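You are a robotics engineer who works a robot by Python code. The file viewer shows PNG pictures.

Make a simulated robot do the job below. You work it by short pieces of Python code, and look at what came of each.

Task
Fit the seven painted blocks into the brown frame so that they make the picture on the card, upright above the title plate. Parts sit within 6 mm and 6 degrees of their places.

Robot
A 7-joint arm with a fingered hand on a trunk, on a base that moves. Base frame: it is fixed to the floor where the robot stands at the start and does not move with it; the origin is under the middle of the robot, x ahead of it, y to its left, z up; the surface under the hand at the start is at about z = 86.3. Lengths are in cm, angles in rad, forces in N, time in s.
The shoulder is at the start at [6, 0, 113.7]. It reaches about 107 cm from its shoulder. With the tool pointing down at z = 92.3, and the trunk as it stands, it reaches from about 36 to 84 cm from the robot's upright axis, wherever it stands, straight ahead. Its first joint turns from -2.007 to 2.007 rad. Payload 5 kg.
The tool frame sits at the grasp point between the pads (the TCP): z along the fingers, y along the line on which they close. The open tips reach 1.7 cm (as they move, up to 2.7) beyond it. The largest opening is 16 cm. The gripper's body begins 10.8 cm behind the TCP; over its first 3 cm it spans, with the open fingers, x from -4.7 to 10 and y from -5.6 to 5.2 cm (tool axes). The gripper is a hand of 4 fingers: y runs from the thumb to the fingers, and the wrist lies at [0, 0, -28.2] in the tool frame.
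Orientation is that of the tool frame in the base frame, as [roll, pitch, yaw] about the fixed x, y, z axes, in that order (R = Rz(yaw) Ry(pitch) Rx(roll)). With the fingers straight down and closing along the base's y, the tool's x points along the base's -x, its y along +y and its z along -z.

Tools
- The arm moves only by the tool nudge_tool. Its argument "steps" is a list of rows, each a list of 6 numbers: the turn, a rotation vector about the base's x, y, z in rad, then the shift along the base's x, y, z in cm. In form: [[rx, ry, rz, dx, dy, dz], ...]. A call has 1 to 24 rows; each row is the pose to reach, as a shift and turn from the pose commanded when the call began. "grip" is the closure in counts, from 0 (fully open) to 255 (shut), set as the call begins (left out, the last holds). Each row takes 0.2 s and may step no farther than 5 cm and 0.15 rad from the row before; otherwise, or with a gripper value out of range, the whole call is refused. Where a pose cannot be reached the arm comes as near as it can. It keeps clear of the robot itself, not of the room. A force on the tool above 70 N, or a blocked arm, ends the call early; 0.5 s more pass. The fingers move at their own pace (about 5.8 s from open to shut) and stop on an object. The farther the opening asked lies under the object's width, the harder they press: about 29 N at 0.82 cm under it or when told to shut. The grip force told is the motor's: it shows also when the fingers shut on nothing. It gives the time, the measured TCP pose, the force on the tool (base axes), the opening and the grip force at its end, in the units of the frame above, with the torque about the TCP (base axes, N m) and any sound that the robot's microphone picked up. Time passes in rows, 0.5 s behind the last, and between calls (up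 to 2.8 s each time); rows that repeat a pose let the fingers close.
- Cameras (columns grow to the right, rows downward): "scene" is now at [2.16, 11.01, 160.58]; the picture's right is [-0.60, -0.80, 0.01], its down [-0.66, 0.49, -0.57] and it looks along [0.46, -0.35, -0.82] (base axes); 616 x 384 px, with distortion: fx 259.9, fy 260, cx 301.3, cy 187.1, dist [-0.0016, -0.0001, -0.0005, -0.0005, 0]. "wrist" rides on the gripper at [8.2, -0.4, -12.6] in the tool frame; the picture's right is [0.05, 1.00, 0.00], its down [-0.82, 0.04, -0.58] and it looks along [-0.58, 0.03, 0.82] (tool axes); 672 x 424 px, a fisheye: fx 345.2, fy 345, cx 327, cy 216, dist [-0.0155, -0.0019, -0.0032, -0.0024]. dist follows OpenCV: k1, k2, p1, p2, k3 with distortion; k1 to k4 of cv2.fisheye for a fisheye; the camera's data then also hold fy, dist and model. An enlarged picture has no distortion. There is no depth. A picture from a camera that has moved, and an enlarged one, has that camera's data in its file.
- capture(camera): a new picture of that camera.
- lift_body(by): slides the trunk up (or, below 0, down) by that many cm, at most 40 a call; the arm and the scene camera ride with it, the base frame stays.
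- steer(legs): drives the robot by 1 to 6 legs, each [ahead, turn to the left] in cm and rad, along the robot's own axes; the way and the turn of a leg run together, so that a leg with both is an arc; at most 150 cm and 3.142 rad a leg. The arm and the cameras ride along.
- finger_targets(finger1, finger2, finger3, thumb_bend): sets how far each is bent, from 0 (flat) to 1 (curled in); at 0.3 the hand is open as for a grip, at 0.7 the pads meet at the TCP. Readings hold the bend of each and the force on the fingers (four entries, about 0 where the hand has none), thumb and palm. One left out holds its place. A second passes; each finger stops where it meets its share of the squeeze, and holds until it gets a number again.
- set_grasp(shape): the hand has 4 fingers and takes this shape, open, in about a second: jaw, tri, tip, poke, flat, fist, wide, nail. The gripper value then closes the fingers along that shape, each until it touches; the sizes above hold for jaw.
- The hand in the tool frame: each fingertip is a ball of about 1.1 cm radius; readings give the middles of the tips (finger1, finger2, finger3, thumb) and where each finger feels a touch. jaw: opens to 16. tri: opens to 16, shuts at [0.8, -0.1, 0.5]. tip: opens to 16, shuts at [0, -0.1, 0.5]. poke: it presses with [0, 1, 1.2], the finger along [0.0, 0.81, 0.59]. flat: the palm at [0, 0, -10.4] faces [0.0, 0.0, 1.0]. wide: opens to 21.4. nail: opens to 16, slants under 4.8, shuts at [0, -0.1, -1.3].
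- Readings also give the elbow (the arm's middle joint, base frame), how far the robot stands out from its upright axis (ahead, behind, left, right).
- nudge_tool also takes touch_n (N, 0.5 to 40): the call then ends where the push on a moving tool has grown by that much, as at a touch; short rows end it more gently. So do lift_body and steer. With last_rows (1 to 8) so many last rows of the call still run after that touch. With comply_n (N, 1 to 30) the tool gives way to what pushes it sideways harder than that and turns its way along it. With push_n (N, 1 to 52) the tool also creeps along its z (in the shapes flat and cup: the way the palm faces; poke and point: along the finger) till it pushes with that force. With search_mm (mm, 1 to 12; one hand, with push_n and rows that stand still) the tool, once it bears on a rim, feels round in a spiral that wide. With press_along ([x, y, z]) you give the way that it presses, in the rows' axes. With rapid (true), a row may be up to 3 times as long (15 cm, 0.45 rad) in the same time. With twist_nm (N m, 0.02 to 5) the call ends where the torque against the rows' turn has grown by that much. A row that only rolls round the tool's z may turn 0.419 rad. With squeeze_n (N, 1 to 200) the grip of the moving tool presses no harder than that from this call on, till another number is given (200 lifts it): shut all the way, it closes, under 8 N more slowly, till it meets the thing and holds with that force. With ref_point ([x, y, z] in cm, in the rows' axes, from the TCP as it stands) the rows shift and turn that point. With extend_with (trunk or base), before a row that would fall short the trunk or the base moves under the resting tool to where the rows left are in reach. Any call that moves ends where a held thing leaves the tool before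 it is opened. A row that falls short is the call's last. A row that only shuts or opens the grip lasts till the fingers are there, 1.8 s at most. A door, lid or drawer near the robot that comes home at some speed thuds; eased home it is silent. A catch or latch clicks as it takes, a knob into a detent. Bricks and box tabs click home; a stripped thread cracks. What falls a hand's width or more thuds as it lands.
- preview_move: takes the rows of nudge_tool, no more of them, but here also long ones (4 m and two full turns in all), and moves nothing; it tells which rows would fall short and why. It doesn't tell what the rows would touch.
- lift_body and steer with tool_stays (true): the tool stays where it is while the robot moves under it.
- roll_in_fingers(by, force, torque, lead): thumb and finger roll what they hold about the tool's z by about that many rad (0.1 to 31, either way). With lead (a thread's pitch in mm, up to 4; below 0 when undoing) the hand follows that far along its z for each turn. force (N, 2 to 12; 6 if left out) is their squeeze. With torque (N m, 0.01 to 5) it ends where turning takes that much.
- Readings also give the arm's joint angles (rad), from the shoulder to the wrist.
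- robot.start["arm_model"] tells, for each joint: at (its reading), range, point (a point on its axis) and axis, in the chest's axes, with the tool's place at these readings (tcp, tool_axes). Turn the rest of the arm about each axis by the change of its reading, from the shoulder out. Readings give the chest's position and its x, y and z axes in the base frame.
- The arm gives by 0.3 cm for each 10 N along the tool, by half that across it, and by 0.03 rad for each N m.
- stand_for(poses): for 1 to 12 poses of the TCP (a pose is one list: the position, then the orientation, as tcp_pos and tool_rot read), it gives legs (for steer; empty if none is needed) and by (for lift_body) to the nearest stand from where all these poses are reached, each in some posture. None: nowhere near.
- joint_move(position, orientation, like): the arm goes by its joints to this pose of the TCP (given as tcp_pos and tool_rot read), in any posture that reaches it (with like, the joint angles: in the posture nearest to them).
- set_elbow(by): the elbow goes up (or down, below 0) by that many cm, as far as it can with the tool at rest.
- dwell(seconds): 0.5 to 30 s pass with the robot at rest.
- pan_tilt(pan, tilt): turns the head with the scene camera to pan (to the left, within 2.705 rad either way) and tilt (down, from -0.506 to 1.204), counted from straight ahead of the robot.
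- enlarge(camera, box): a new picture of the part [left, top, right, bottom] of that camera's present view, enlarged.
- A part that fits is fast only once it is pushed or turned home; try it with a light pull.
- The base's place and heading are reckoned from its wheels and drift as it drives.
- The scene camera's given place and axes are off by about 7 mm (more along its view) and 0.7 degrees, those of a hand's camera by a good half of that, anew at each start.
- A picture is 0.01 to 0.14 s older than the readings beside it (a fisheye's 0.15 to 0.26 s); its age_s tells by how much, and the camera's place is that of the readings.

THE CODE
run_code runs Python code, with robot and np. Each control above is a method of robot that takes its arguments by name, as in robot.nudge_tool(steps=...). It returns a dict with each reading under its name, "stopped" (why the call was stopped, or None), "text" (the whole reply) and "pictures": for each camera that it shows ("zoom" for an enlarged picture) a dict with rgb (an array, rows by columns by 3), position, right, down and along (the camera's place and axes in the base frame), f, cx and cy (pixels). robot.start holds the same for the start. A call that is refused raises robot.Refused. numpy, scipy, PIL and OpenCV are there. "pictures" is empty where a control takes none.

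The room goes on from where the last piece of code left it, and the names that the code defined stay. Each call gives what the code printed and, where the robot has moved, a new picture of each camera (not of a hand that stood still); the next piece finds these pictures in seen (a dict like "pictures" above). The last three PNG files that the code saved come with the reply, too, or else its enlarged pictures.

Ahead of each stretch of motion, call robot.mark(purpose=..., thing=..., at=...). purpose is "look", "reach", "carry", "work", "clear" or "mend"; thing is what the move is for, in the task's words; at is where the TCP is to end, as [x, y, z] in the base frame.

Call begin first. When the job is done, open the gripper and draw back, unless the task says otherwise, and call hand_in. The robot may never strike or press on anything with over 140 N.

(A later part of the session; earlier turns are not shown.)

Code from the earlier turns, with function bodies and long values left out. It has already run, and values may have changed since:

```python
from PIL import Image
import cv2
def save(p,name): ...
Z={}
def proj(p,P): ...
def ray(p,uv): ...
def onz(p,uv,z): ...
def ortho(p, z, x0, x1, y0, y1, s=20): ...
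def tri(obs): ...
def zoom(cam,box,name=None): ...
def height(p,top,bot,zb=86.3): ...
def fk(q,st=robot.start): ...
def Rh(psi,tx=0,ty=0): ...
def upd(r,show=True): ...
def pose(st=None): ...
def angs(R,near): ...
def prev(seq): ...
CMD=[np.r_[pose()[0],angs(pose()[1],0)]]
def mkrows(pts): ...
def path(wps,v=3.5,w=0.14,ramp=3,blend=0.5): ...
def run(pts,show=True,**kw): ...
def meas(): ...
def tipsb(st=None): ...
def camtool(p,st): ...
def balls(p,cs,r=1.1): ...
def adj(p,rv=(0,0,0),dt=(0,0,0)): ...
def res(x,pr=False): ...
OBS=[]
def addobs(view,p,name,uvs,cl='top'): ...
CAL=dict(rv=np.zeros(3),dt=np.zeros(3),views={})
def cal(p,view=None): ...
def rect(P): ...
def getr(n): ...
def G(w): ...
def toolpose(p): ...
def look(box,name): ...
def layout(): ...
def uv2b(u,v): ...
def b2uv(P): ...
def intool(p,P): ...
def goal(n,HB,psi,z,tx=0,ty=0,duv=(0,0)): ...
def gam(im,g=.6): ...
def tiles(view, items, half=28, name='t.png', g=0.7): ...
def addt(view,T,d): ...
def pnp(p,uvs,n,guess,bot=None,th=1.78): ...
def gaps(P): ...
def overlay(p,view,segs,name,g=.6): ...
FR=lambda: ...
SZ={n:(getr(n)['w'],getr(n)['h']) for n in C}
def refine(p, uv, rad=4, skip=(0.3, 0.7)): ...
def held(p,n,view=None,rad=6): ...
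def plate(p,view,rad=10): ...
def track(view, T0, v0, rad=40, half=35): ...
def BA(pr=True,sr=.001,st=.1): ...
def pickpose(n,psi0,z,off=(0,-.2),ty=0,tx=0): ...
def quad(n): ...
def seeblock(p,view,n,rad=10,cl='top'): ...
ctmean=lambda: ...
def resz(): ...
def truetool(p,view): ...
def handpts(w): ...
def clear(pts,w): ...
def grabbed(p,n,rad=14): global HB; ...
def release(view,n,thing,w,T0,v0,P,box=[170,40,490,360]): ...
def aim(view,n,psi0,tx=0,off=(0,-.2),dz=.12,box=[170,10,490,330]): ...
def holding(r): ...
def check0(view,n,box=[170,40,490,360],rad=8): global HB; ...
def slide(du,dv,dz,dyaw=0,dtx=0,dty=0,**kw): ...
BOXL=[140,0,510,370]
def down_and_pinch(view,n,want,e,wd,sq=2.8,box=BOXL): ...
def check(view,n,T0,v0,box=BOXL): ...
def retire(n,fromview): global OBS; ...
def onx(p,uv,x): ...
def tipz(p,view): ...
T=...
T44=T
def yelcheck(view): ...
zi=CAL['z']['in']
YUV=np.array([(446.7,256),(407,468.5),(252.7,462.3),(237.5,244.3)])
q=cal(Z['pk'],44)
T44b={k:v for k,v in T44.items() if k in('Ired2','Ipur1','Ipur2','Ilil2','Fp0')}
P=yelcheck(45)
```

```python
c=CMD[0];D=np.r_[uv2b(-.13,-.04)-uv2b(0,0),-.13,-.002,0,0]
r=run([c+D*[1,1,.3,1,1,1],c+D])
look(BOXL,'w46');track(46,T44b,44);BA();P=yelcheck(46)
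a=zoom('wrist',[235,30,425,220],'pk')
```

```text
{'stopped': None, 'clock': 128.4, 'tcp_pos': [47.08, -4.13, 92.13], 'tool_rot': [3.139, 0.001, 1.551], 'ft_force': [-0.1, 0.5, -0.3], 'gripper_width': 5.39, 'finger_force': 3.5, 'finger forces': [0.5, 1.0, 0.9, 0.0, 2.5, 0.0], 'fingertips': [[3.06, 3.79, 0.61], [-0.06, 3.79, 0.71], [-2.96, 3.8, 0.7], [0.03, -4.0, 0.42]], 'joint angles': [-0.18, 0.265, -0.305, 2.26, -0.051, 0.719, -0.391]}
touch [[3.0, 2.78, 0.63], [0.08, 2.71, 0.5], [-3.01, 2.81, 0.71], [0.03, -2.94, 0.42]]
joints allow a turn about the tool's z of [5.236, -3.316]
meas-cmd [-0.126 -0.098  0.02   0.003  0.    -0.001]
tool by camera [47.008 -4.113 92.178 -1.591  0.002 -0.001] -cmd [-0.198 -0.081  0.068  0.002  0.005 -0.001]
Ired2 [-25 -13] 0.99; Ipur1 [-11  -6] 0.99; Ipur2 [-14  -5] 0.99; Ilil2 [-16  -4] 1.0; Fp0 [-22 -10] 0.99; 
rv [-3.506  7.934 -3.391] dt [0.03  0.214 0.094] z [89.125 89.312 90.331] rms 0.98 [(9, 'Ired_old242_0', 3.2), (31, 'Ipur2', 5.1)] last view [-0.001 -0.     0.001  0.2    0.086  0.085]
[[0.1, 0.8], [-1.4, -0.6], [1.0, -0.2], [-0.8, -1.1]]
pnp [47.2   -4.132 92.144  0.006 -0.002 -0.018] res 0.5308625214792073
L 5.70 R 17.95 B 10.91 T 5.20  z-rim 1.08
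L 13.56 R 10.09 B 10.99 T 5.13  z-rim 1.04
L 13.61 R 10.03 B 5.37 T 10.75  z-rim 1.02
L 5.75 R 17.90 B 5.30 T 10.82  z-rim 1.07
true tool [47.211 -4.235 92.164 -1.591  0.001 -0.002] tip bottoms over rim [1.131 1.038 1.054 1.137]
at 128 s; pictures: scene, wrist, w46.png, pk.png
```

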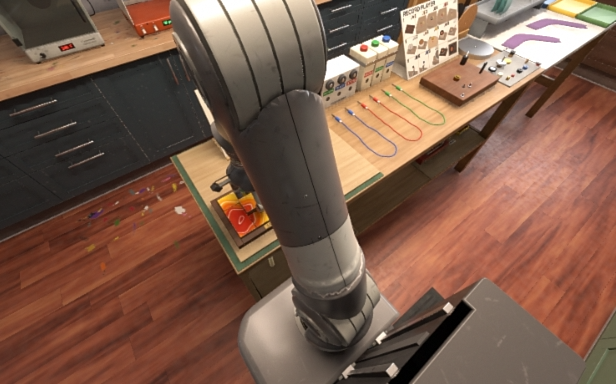

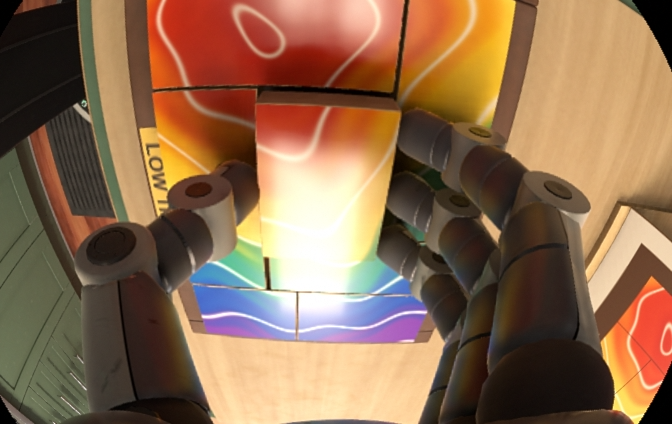

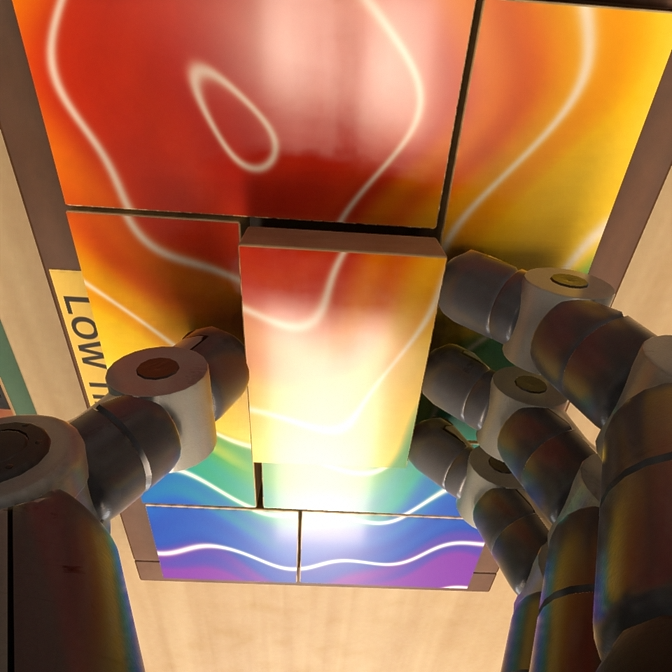

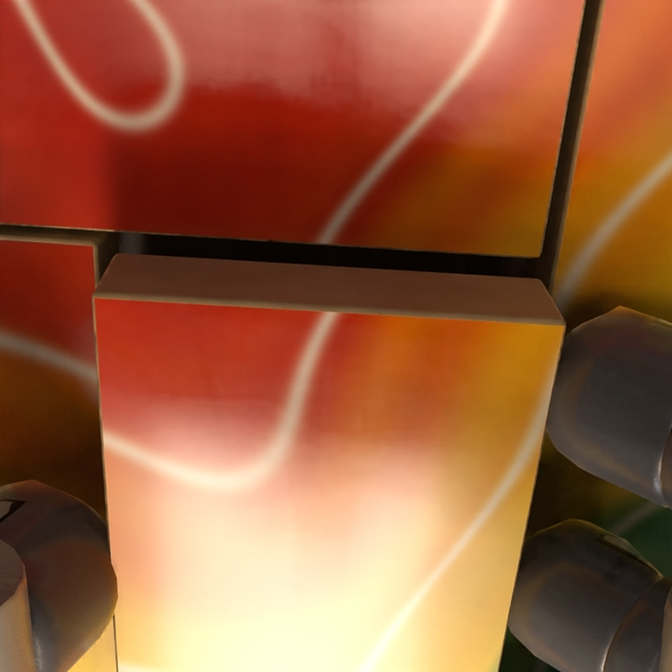

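```python
c=CMD[0];D=np.r_[uv2b(-.06,-.03)-uv2b(0,0),-.17,0,0,0]
r=run([c+D*[1,1,.5,1,1,1],c+D])
look(BOXL,'w47');track(47,T44b,44);BA();P=yelcheck(47)
a=zoom('wrist',[235,30,425,220],'pk')
```

```text
{'stopped': None, 'clock': 128.9, 'tcp_pos': [47.14, -4.09, 92.04], 'tool_rot': [3.137, 0.001, 1.551], 'ft_force': [0.7, -0.2, 4.9], 'gripper_width': 5.39, 'finger_force': 3.7, 'finger forces': [0.6, 2.9, 2.6, 0.0, 4.7, 0.0], 'fingertips': [[3.06, 3.79, 0.61], [-0.01, 3.79, 0.62], [-2.96, 3.8, 0.7], [0.03, -4.0, 0.42]], 'joint angles': [-0.18, 0.265, -0.304, 2.265, -0.049, 0.712, -0.387]}
touch [[3.01, 2.77, 0.55], [0.1, 3.45, 1.52], [-2.87, 3.4, 1.45], [0.13, -3.66, 1.08]]
joints allow a turn about the tool's z of [5.236, -3.316]
meas-cmd [-0.038 -0.118  0.1    0.003 -0.002 -0.001]
tool by camera [47.176 -4.031 92.115 -1.59  -0.003 -0.002] -cmd [-0.002 -0.06   0.175  0.003  0.    -0.002]
Ired2 [ 1 -2] 1.0; Ipur1 [7 4] 0.98; Ipur2 [5 3] 0.98; Ilil2 [2 2] 1.0; Fp0 [1 0] 1.0; 
rv [-3.515  7.851 -3.372] dt [0.03  0.214 0.095] z [89.127 89.313 90.332] rms 1.00 [(9, 'Ired_old242_0', 3.2), (31, 'Ipur2', 5.5)] last view [-0.    -0.001  0.    -0.048 -0.021  0.084]
[[0.1, 0.8], [-1.4, -0.8], [1.0, -0.5], [-0.6, -1.0]]
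pnp [47.104 -3.966 92.016  0.005 -0.005 -0.017] res 0.5308625158690461
L 5.53 R 18.11 B 10.82 T 5.30  z-rim 0.96
L 13.40 R 10.25 B 10.89 T 5.22  z-rim 0.92
L 13.45 R 10.19 B 5.27 T 10.84  z-rim 0.89
L 5.59 R 18.06 B 5.20 T 10.92  z-rim 0.93
true tool [47.116 -4.069 92.038 -1.591 -0.002 -0.002] tip bottoms over rim [1.014 1.012 0.939 0.996]
at 129 s; pictures: scene, wrist, w47.png, pk.png
```

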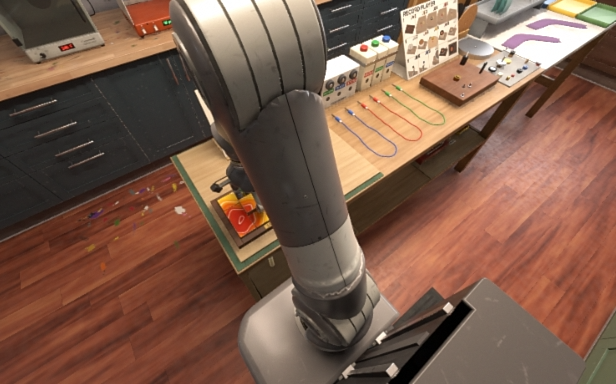

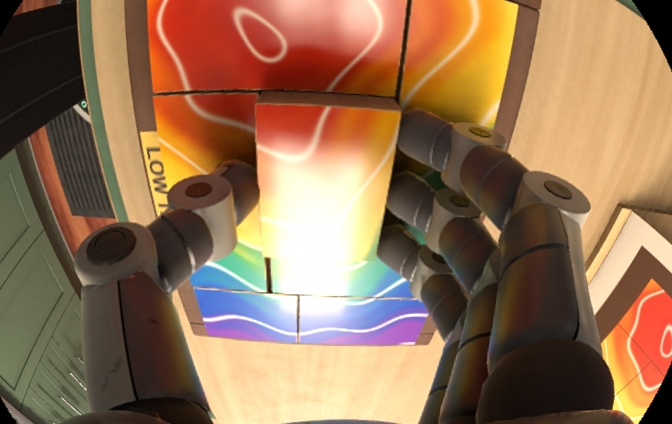

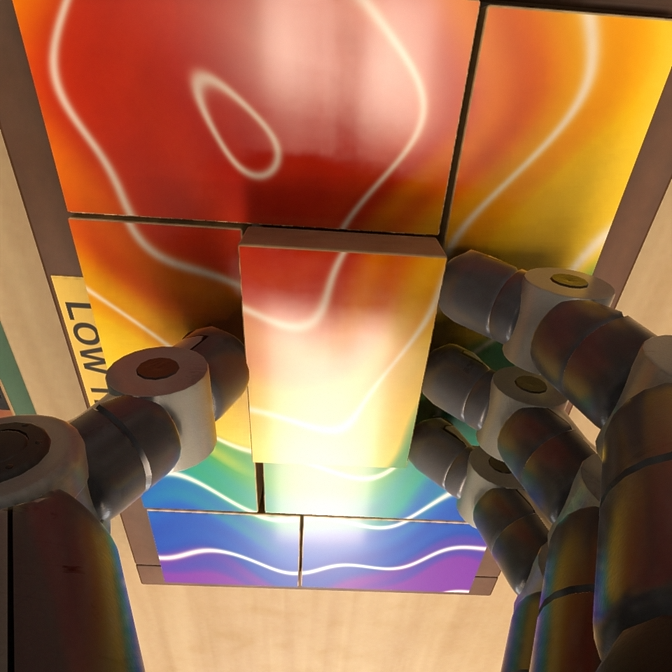

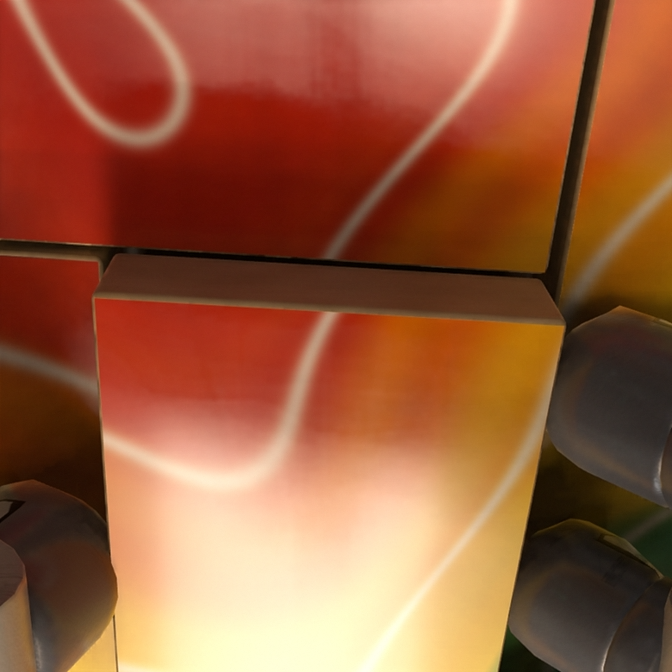

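```python
robot.mark(purpose='clear',thing='yellow and orange painted block',at=list(map(float,CMD[0][:3]+[0,0,18])))
r=run([CMD[0]],grip=G(6.3))
look(BOXL,'w48');
```

```text
{'stopped': None, 'clock': 130.8, 'tcp_pos': [47.09, -4.1, 92.04], 'tool_rot': [3.137, 0.001, 1.551], 'ft_force': [-0.9, -0.1, 1.3], 'gripper_width': 6.2, 'finger_force': 0.0, 'finger forces': [0.4, 0.5, 0.4, 0.0, 0.2, 0.1], 'fingertips': [[2.94, 4.33, 0.64], [-0.1, 4.24, 0.59], [-3.01, 4.19, 0.64], [-0.05, -4.26, 0.36]], 'joint angles': [-0.18, 0.264, -0.304, 2.265, -0.049, 0.712, -0.387]}
mean force [-0.18, 0.17, 2.34]
touch [[3.37, 4.13, 1.87], [0.2, 4.32, 1.84], [-2.8, 4.18, 1.9], None]
joints allow a turn about the tool's z of [5.236, -3.316]
meas-cmd [-0.088 -0.128  0.1    0.003 -0.002 -0.001]
tool by camera [47.127 -4.047 92.112 -1.59  -0.002 -0.002] -cmd [-0.051 -0.076  0.172  0.003  0.001 -0.002]
at 131 s; pictures: scene, wrist, w48.png
```

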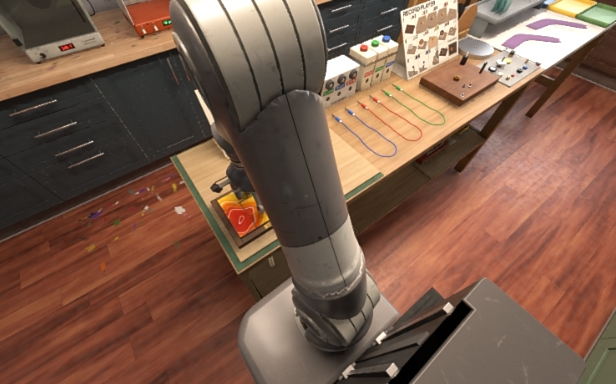

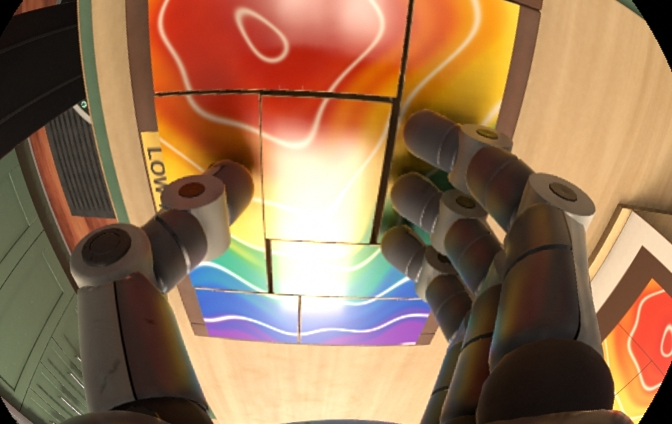

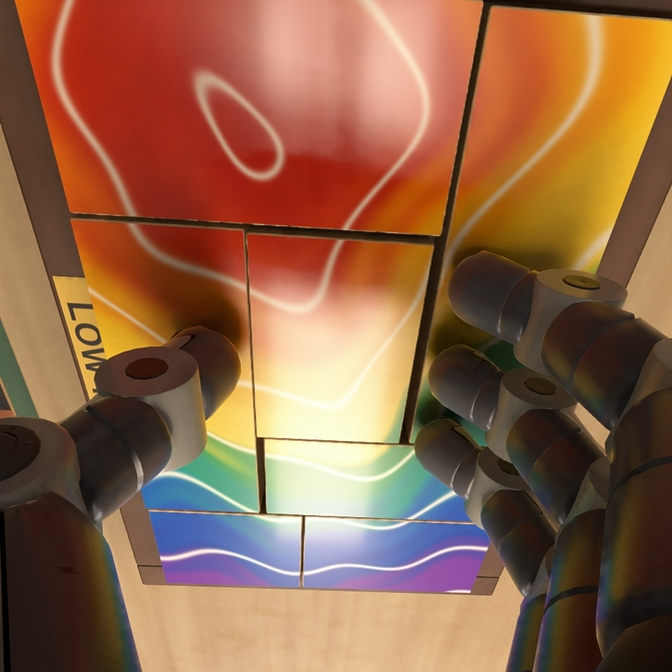

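```python
c=CMD[0];robot.mark(purpose='clear',thing='painted blocks in the brown frame',at=[c[0],c[1],112.0])
r=run(path([c+[0,0,20,0,0,0]],v=1.3,ramp=2),grip=0)
w=robot.capture(camera='wrist')['pictures']['wrist'];uv=proj(cal(w),FR());m=uv.mean(0);s=np.ptp(uv,axis=0).max()/2+25
p=zoom('wrist',[m[0]-s,max(0,m[1]-s),m[0]+s,max(0,m[1]-s)+2*s],'fin')
addobs(49,p,'Fp',plate(p,49,6),'rim');BA()
F=getr('F');S=40;U,V=np.meshgrid((np.arange(29*S)+.5)/S-14.5,10.5-(np.arange(21*S)+.5)/S)
a=F['yaw'];XY=F['c'][:2]+V[...,None]*[np.cos(a),np.sin(a)]+U[...,None]*[np.sin(a),-np.cos(a)]
mp=proj(cal(p,49),np.c_[XY.reshape(-1,2),np.full(U.size,CAL['z']['in'])]).astype(np.float32).reshape(*U.shape,2)
Image.fromarray(cv2.remap(p['rgb'].astype(np.uint8),mp[...,0],mp[...,1],cv2.INTER_CUBIC)).save('finr.png')
```

```text
{'stopped': None, 'clock': 134.5, 'tcp_pos': [47.01, -3.88, 111.95], 'tool_rot': [3.139, 0.001, 1.551], 'ft_force': [0.5, -0.3, 0.4], 'gripper_width': 15.96, 'finger_force': 0.1, 'finger forces': [0.0, 0.1, 0.0, 0.0, 0.0, 0.1], 'fingertips': [[3.04, 9.0, 0.75], [-0.06, 8.98, 0.64], [-3.01, 9.07, 0.56], [0.02, -9.32, 0.47]], 'joint angles': [-0.218, -0.058, -0.305, 2.037, -0.401, 1.351, -0.44]}
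joints allow a turn about the tool's z of [3.316, -2.443]
meas-cmd [-0.168  0.092  0.01   0.003  0.    -0.001]
rv [-3.463  7.819 -3.381] dt [0.029 0.21  0.095] z [89.124 89.311 90.329] rms 1.00 [(9, 'Ired_old242_0', 3.2), (31, 'Ipur2', 5.5)] last view [ 0.    -0.     0.    -0.032 -0.133 -0.016]
at 135 s; pictures: scene, wrist, fin.png, finr.png
```

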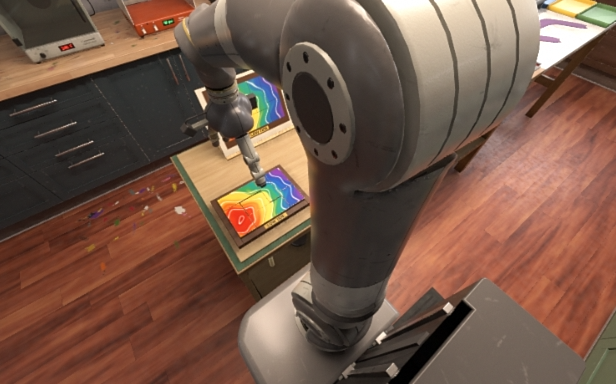

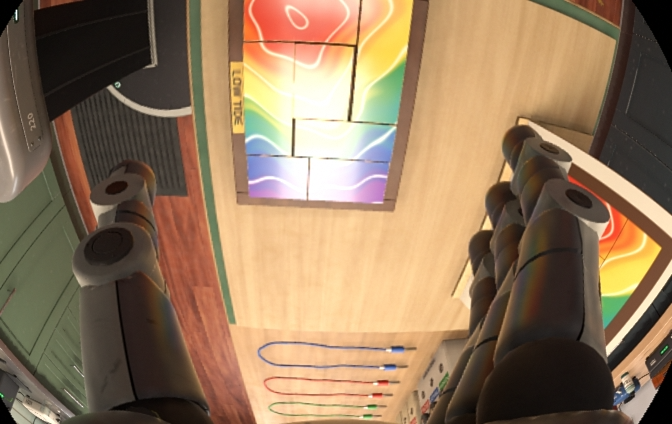

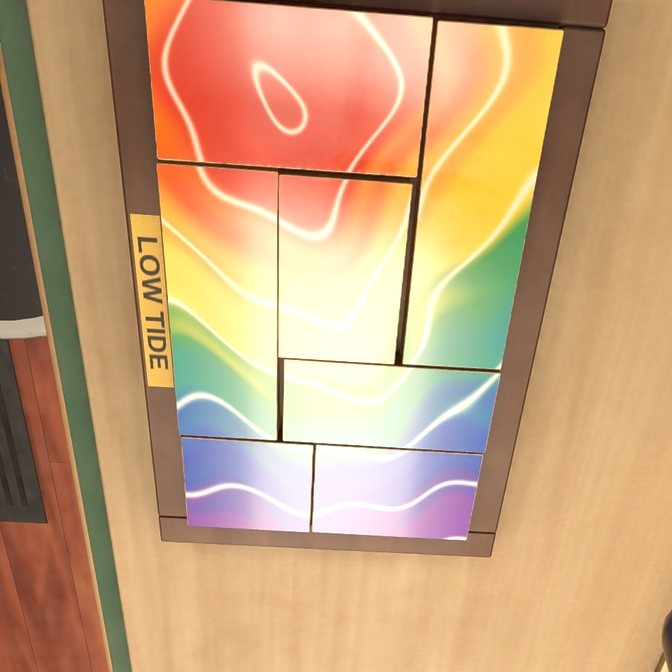

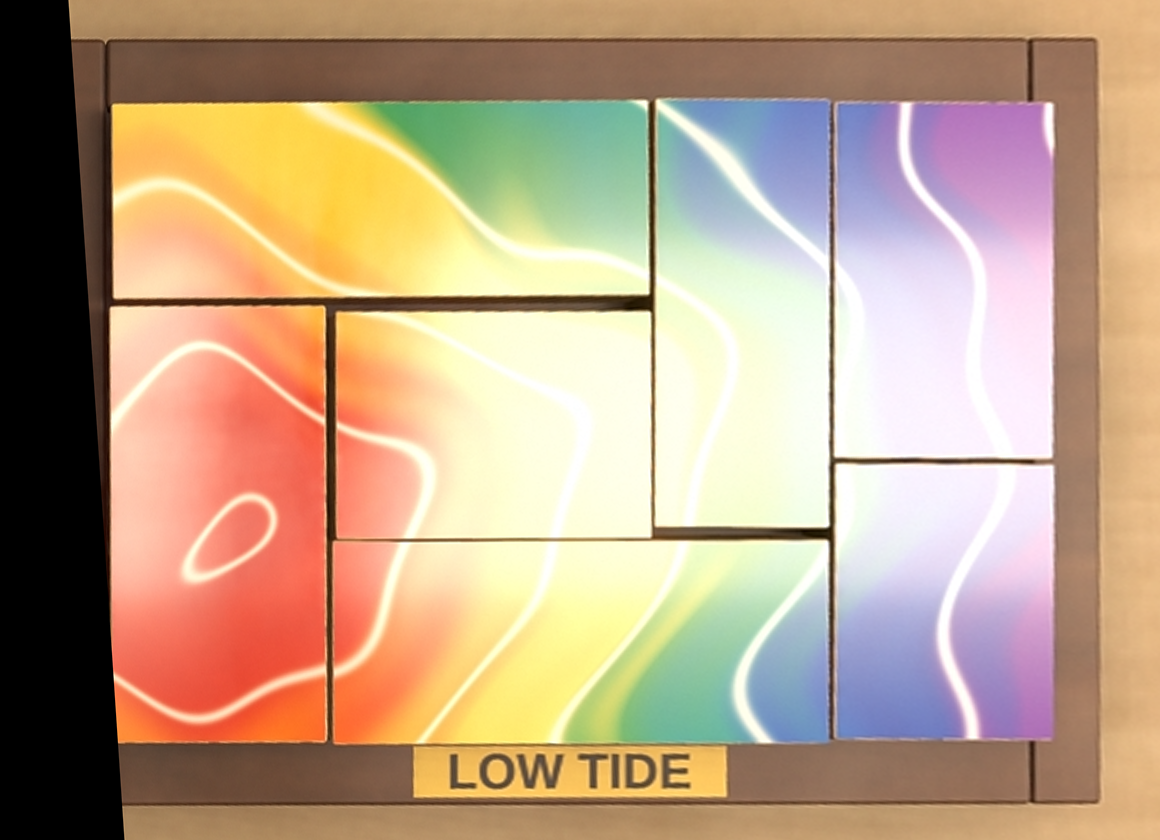

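```python
Q=dict(pale=[(112,103),(649,101),(650,295),(113,298)],red=[(110,307),(326,306),(327,741),(111,742)],yel=[(335,312),(652,310),(653,537),(337,539)],rain=[(332,541),(829,539),(830,742),(333,743)],grn=[(656,99),(830,99),(829,528),(655,526)],pur=[(835,102),(1054,102),(1053,459),(834,457)],lil=[(835,462),(1054,464),(1053,740),(834,738)])
for n,c_ in Q.items():
    c_=np.array(c_,float);u=c_[:,0]/40-14.5;v=10.5-c_[:,1]/40;R_=rect(np.c_[v,-u,0*u])
    print(n,'offset mm',((np.array([u.mean(),v.mean()])-layout()[n])*10).round(1),'deg',round(np.degrees(R_['yaw']),1),R_['w'],R_['h'],SZ[n])
zoom('scene',[205,160,320,255],'sfin');
```

```text
pale offset mm [0.3 0.1] deg 0.3 13.425 4.863 (13.385, 4.838)
red offset mm [-0.1 -0.9] deg 0.2 5.4 10.875 (5.335, 10.83)
yel offset mm [ 1.2 -2. ] deg 0.4 7.913 5.675 (7.866, 5.619)
rain offset mm [ 0.8 -1.1] deg 0.2 12.425 5.063 (12.327, 5.021)
grn offset mm [0.7 0.6] deg -0.2 4.35 10.7 (4.327, 10.627)
pur offset mm [ 1.1 -0.3] deg -0.2 5.475 8.9 (5.407, 8.803)
lil offset mm [ 1.2 -0.1] deg -0.3 5.475 6.9 (5.435, 6.833)
at 135 s; pictures: sfin.png
```

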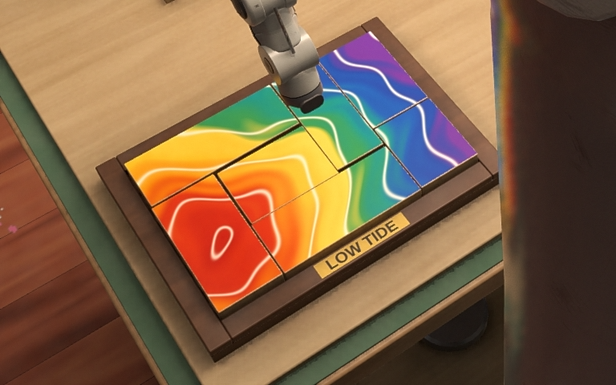

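Request:
hand_in()

```text
Handed in.
```

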